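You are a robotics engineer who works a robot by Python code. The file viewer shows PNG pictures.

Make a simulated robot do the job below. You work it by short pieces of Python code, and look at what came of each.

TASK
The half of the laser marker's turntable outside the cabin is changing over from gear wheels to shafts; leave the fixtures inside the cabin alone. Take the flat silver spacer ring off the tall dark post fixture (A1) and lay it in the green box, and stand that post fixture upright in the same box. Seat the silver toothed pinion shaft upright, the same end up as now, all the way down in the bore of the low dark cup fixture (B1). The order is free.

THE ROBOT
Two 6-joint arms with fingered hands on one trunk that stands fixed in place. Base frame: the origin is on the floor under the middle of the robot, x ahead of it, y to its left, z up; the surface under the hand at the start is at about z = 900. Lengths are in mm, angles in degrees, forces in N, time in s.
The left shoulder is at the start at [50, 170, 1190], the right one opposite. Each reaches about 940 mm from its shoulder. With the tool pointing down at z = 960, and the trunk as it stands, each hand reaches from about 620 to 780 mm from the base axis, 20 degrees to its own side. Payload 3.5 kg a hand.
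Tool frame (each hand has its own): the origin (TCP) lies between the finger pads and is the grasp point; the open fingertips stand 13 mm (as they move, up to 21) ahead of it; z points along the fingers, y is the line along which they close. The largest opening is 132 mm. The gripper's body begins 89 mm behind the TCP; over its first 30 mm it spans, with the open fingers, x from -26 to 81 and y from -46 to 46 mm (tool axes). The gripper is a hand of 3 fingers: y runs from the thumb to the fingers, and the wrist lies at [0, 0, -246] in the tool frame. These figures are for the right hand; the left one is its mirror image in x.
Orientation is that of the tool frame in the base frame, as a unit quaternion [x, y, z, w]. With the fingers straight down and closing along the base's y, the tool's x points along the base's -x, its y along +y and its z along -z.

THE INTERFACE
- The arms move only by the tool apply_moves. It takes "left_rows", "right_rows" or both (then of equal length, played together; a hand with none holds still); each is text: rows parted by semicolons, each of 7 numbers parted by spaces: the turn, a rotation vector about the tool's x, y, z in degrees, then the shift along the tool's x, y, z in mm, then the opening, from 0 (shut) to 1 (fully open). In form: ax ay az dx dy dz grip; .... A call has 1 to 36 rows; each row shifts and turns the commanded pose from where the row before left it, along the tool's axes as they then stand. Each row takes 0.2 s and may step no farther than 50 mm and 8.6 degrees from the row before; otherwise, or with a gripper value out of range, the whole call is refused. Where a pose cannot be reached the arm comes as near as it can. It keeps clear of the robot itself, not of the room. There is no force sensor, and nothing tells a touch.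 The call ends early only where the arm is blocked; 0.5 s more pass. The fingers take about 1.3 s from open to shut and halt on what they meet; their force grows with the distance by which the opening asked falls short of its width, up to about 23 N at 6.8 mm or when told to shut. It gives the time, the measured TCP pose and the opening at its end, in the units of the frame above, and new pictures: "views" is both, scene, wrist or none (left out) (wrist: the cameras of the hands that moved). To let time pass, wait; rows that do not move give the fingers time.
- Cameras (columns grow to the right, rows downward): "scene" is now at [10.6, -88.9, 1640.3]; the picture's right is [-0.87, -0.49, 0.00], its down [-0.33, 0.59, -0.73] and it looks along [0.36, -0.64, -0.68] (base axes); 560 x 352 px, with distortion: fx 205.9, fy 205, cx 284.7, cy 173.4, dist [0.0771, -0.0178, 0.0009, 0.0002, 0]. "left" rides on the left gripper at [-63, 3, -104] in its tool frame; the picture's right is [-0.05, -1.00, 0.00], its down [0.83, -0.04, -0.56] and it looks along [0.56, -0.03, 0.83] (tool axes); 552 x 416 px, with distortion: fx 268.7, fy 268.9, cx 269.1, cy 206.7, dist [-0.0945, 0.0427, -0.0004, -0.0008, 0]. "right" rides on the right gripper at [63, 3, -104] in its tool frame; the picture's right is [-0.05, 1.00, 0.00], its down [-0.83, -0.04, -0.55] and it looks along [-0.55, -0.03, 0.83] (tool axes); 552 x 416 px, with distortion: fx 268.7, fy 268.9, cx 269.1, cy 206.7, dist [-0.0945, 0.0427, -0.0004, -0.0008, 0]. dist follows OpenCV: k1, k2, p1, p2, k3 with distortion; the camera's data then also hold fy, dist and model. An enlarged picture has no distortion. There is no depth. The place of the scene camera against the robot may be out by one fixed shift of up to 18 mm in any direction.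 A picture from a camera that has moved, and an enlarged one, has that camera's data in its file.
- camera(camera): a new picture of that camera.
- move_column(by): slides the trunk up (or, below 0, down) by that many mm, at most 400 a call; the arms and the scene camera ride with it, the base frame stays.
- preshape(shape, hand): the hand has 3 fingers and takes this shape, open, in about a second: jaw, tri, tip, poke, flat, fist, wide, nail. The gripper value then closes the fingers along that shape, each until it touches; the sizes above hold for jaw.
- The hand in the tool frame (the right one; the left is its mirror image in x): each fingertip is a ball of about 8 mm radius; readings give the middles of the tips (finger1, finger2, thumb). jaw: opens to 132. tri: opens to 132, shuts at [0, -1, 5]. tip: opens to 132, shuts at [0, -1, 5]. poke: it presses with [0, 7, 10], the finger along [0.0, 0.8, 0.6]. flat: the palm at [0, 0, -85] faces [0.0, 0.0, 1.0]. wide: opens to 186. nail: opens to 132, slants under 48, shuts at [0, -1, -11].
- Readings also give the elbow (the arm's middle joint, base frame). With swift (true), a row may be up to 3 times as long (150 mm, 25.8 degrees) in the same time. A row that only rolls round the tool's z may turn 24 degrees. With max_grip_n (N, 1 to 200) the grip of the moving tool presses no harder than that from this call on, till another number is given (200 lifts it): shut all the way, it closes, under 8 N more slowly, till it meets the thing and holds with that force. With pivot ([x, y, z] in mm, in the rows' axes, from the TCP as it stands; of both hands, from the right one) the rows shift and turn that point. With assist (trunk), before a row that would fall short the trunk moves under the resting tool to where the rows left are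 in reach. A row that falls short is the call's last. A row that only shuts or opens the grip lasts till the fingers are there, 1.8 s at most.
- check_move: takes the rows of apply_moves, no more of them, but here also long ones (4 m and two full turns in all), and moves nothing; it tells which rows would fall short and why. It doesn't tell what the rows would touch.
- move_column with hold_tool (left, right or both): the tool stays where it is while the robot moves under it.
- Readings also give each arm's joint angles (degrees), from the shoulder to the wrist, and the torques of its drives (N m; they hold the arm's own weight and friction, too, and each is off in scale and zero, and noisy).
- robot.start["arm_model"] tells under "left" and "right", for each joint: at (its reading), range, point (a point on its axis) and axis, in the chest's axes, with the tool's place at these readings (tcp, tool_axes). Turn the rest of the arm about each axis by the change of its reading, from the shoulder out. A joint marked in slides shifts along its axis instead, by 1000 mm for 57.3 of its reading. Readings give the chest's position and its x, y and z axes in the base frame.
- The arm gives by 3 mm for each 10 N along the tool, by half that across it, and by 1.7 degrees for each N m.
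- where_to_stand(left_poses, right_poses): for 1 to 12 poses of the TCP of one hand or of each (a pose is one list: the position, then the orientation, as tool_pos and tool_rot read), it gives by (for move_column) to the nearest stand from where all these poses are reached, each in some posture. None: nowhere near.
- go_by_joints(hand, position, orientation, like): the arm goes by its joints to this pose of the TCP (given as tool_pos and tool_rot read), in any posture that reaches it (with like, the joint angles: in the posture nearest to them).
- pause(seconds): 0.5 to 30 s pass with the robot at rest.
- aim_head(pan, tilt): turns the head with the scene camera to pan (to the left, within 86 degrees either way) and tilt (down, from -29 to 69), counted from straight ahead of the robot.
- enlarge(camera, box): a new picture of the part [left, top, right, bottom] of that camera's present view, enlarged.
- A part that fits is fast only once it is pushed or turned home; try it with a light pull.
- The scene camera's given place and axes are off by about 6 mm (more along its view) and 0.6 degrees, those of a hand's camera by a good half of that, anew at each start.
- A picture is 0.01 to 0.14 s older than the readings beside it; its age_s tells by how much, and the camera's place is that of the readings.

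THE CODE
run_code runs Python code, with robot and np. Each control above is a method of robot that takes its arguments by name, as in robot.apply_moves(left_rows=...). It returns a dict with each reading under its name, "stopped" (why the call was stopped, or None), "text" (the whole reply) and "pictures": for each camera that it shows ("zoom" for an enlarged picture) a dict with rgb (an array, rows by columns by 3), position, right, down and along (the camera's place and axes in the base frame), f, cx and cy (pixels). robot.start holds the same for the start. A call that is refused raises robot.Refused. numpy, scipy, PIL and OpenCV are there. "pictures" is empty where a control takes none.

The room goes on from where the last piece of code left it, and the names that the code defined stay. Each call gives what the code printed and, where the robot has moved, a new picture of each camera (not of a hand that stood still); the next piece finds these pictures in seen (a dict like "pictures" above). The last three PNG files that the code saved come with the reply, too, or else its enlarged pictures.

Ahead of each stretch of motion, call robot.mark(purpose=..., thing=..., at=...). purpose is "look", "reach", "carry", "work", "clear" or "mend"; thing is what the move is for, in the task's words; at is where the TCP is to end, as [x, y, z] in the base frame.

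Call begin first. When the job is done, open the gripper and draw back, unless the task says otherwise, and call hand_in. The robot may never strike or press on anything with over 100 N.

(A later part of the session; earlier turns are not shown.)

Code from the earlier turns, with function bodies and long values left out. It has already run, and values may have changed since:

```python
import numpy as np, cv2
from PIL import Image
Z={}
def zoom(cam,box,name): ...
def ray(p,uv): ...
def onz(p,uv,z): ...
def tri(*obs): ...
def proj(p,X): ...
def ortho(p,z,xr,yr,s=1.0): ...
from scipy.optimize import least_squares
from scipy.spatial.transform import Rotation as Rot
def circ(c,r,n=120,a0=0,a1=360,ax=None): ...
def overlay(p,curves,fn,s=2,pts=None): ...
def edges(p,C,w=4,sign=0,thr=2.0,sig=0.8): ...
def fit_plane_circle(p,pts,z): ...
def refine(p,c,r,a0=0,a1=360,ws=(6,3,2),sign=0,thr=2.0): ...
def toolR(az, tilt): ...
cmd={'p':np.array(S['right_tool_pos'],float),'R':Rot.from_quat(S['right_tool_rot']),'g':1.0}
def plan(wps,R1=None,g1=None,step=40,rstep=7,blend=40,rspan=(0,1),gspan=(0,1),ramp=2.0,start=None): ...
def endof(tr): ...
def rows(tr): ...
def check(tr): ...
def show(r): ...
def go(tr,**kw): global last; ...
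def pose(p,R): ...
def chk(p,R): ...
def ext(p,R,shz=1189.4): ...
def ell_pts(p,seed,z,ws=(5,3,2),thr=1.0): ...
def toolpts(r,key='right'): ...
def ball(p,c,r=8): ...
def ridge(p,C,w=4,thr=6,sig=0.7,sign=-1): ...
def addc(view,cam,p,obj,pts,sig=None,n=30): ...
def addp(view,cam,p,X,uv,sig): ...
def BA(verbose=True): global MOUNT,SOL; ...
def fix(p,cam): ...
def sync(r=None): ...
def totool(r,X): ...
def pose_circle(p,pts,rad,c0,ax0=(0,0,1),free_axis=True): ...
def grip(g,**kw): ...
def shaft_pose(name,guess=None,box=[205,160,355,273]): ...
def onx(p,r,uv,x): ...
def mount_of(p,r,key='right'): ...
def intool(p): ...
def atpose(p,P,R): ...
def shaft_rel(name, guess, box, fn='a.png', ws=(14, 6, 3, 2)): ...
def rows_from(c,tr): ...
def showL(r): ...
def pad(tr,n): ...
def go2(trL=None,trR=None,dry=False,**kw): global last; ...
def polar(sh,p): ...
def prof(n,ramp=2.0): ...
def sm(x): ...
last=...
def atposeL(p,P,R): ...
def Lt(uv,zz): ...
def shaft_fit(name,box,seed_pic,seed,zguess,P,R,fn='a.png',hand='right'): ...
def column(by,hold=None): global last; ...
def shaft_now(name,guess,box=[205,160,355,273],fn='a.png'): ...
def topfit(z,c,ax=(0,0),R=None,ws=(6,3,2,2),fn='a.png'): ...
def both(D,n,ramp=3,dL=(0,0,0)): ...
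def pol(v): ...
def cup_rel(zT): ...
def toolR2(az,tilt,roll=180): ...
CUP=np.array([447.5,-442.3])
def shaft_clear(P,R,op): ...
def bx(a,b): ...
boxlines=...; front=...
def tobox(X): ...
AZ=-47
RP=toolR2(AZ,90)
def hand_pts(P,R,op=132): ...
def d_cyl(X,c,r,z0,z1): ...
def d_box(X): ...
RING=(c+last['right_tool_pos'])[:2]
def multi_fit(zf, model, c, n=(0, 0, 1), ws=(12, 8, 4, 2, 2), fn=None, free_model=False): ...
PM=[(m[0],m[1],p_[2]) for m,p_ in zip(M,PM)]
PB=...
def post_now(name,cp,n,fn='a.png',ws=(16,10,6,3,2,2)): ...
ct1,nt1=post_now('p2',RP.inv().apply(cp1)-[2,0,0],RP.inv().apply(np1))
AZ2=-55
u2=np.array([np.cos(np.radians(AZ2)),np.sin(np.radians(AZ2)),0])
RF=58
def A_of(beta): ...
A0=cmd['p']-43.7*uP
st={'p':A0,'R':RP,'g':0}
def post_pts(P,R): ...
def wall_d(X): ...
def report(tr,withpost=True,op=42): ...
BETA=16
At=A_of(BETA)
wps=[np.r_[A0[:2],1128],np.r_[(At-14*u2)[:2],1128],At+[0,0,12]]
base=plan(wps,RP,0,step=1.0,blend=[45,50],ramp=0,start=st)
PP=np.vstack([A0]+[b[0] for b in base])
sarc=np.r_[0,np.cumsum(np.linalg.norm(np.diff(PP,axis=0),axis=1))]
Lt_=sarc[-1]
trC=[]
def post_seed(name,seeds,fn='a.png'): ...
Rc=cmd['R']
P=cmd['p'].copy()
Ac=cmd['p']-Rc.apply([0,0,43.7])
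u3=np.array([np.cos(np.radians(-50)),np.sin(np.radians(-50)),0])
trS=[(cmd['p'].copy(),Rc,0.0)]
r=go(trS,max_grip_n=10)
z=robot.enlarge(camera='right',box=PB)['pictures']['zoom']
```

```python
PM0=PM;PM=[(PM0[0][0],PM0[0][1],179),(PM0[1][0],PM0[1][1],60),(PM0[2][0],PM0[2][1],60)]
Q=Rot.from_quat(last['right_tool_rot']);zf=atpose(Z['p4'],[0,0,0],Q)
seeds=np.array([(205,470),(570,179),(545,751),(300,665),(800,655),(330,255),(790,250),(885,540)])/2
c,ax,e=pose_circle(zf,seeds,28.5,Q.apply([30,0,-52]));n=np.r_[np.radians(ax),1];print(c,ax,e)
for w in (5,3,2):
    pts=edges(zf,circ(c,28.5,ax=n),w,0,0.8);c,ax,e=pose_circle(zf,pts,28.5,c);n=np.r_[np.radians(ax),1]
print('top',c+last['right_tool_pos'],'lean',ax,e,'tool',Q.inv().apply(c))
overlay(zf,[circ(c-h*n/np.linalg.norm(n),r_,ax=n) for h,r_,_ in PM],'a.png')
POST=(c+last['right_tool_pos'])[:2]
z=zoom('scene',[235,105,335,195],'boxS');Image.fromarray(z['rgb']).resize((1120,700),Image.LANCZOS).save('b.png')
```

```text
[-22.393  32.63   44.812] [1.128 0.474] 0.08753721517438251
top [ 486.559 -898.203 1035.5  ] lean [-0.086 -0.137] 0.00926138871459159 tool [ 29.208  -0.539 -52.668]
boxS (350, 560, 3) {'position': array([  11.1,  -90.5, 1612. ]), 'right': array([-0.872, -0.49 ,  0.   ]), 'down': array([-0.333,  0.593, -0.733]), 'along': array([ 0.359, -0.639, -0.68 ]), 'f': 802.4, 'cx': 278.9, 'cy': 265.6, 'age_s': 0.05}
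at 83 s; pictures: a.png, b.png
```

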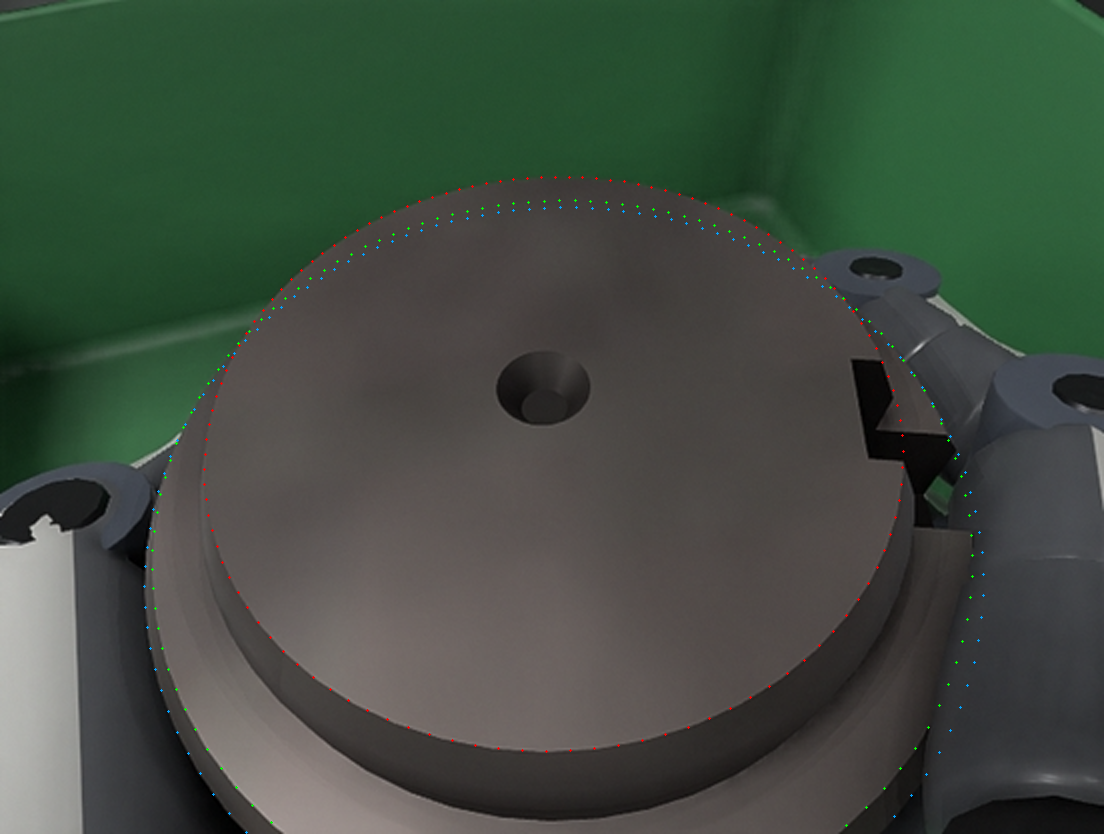

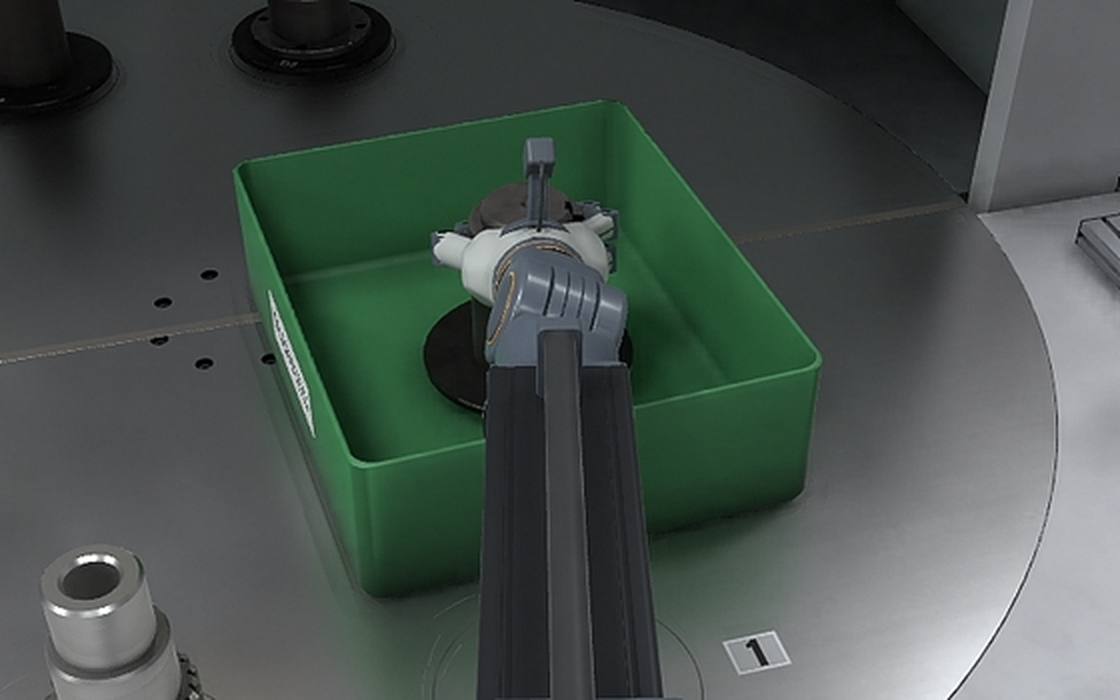

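```python
F=POST
Rc=cmd['R'];P=cmd['p']+[0,0,2]
rel=[(P,Rc,0.6),(P,Rc,0.9)]
Re=toolR2(-56,58)
trE=plan([P-u2*18+[0,0,22],P-u2*45+[0,0,95],[395,-722,1135]],Re,1.0,step=34,blend=[15,45],ramp=2.5,start=endof(rel),rspan=(0.15,1),gspan=(0,0.2))
report(trE,withpost=False)
r=go2(None,rel+trE,dry=True)
if 'every row' in r['text']:
    robot.mark(purpose='clear',thing='post fixture A1',at=[395,-722,1135])
    r=go(rel+trE,max_grip_n=200)
```

```text
[ 505. -926.  993.] [13.48, 82.4] hand-box 22.0 hand-post 7.0 cabin 62.0 top 1116.0
[ 498. -917. 1008.] [12.74, 83.6] hand-box 37.0 hand-post 13.0 cabin 72.0 top 1131.0
[ 491. -907. 1036.] [11.92, 86.2] hand-box 47.0 hand-post 22.0 cabin 84.0 top 1162.0
[ 484. -896. 1064.] [11.24, 89.3] hand-box 62.0 hand-post 31.0 cabin 96.0 top 1196.0
[ 473. -876. 1086.] [10.11, 91.9] hand-box 82.0 hand-post 45.0 cabin 118.0 top 1223.0
[ 460. -850. 1096.] [8.65, 93.7] hand-box 97.0 hand-post 60.0 cabin 145.0 top 1240.0
[ 446. -824. 1104.] [7.17, 95.4] hand-box 105.0 hand-post 80.0 cabin 173.0 top 1254.0
[ 433. -797. 1112.] [5.72, 97.2] hand-box 100.0 hand-post 103.0 cabin 202.0 top 1268.0
[ 419. -770. 1120.] [4.32, 99.2] hand-box 95.0 hand-post 129.0 cabin 230.0 top 1282.0
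[ 406. -743. 1129.] [2.97, 101.4] hand-box 98.0 hand-post 157.0 cabin 258.0 top 1296.0
[ 398. -727. 1133.] [2.18, 102.8] hand-box 103.0 hand-post 174.0 cabin 275.0 top 1305.0
[ 395. -722. 1135.] [1.92, 103.3] hand-box 105.0 hand-post 180.0 cabin 281.0 top 1307.0
14 rows: every row is in reach
right fingertips at the last pose, as now bent (base frame): [[376.0, -747.0, 1142.0], [372.0, -735.0, 1122.0], [423.0, -708.0, 1132.0]]
t 87.8 stopped None pos [ 395.3 -721.9 1134.3] err [ 0.3  0.1 -0.7] rot err [-0.083 -0.544  0.041] w 131.0
 joints [59.0, 103.2, 0.0, 1.9, 3.9, -45.0, 86.0] torq [-0.05, 11.08, 0.07, 5.18, 0.09, 0.88, -0.02] chest [1.1, -1.3, 1161.1] tips [[11.9, 73.4, 4.7], [-12.0, 74.2, 5.1], [0.8, -74.8, 5.0]]
at 88 s; pictures: scene, right, left
```

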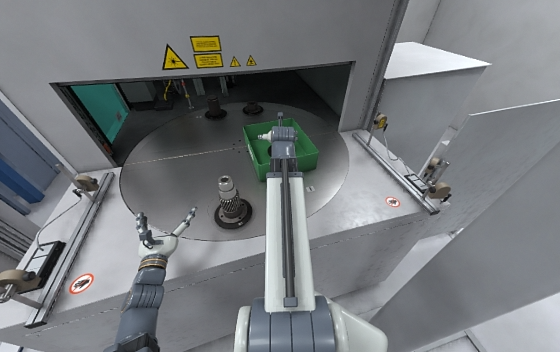

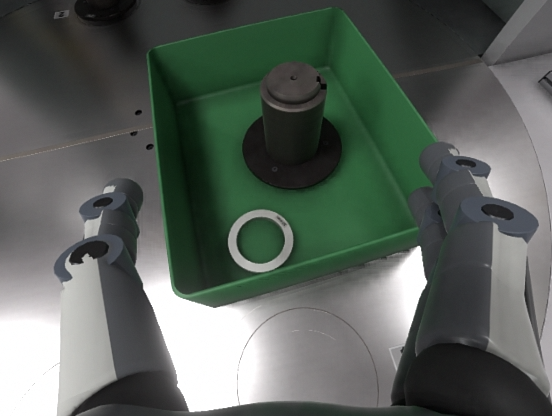

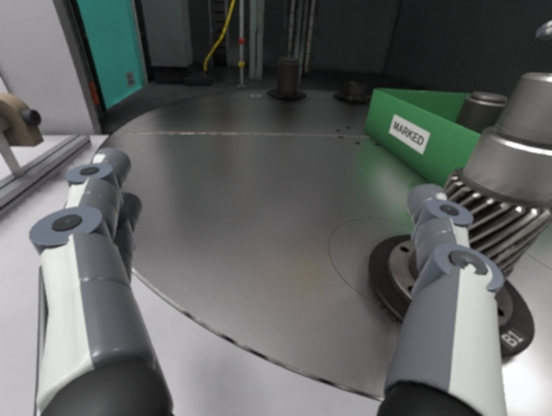

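```python
z=zoom('right',[150,20,420,310],'fin');zf=atpose(z,last['right_tool_pos'],Rot.from_quat(last['right_tool_rot']))
overlay(zf,[circ([*POST,1035.5],28.5),circ([*POST,918.5],74.5),circ([*RING,913.5],41.8),front(zf,boxlines(1009,-7))],'a.png')
z=zoom('scene',[200,168,266,238],'seat2');Image.fromarray(z['rgb']).resize((1120,700),Image.LANCZOS).save('b.png')
z=zoom('left',[400,150,552,370],'seat3');Image.fromarray(z['rgb']).resize((1104,834),Image.LANCZOS).save('c.png')
print('left fingertips to shaft axis',np.linalg.norm(toolpts(last,'left')[:,:2]-CUP,axis=1))
```

```text
fin (417, 552, 3) {'position': array([ 362.3, -680. , 1243.2]), 'right': array([-0.843, -0.536, -0.051]), 'down': array([-0.47 ,  0.779, -0.414]), 'along': array([ 0.262, -0.325, -0.909]), 'f': 369.1, 'cx': 252.2, 'cy': 269.6, 'age_s': 0.028}
seat2 (350, 560, 3) {'position': array([  10.2,  -89.1, 1612. ]), 'right': array([-0.872, -0.49 ,  0.   ]), 'down': array([-0.333,  0.592, -0.734]), 'along': array([ 0.36 , -0.64 , -0.679]), 'f': 1034.5, 'cx': 536.5, 'cy': 26.9, 'age_s': 0.026}
seat3 (417, 552, 3) {'position': array([ 479.4, -190. , 1110.1]), 'right': array([-0.766, -0.641,  0.051]), 'down': array([-0.391,  0.401, -0.829]), 'along': array([ 0.511, -0.655, -0.557]), 'f': 482.5, 'cx': 9.0, 'cy': 107.0, 'age_s': 0.042}
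left fingertips to shaft axis [264.629 264.29  125.58 ]
at 88 s; pictures: a.png, b.png, c.png
```

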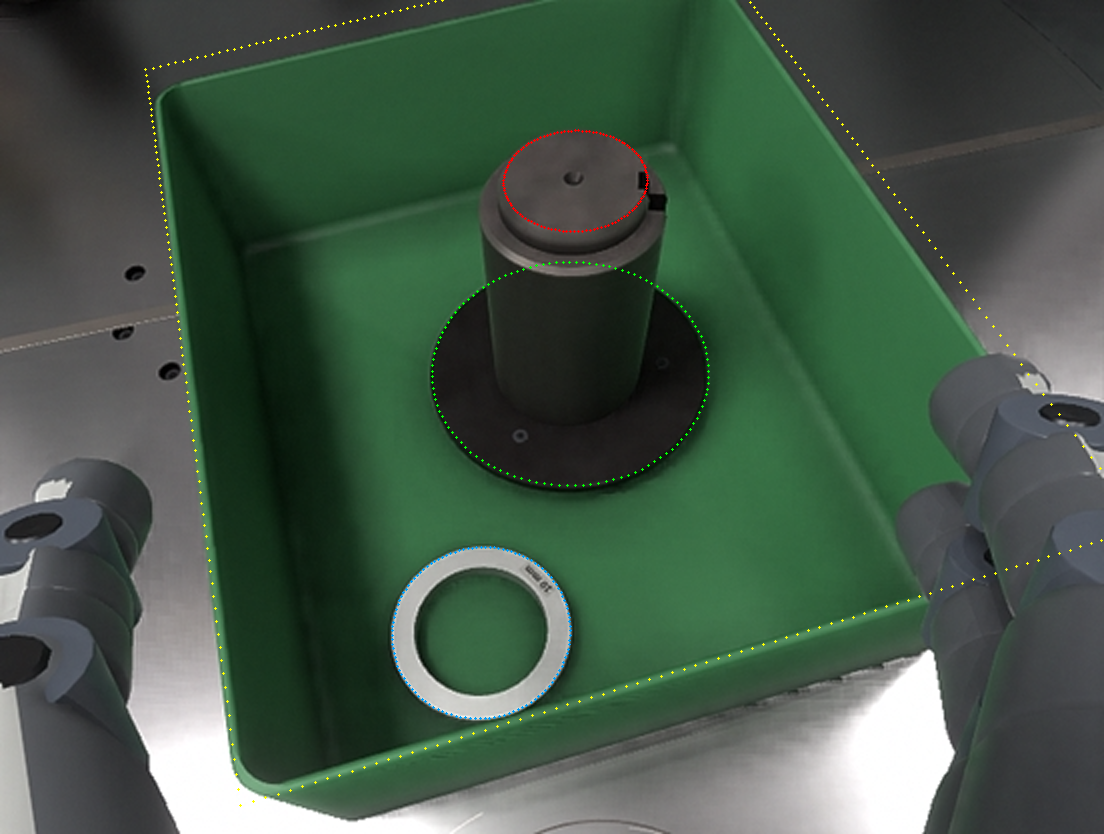

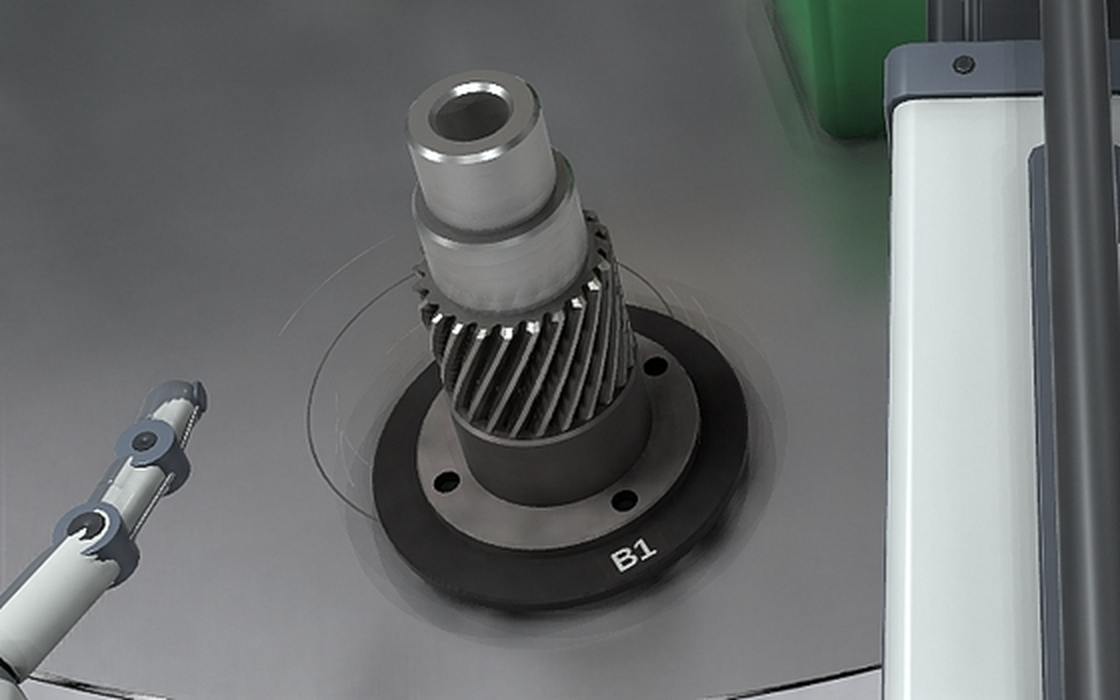

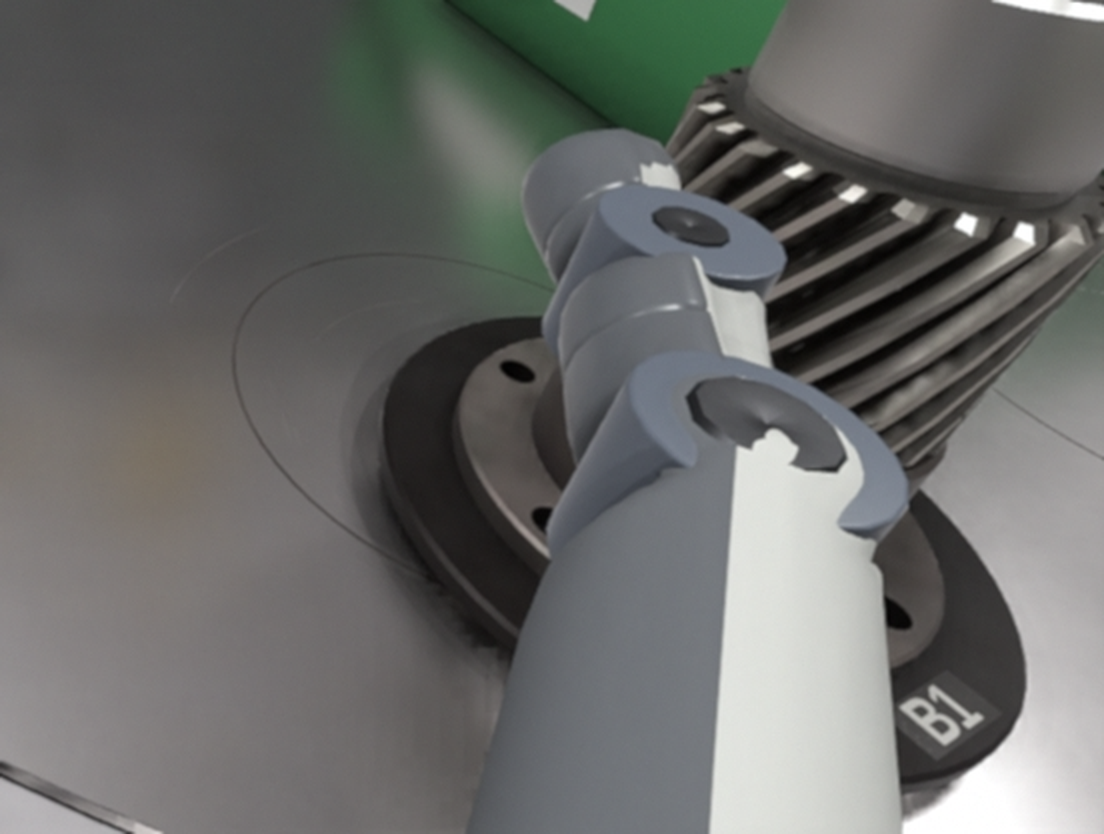

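Request:
hand_in()

```text
Handed in.
```

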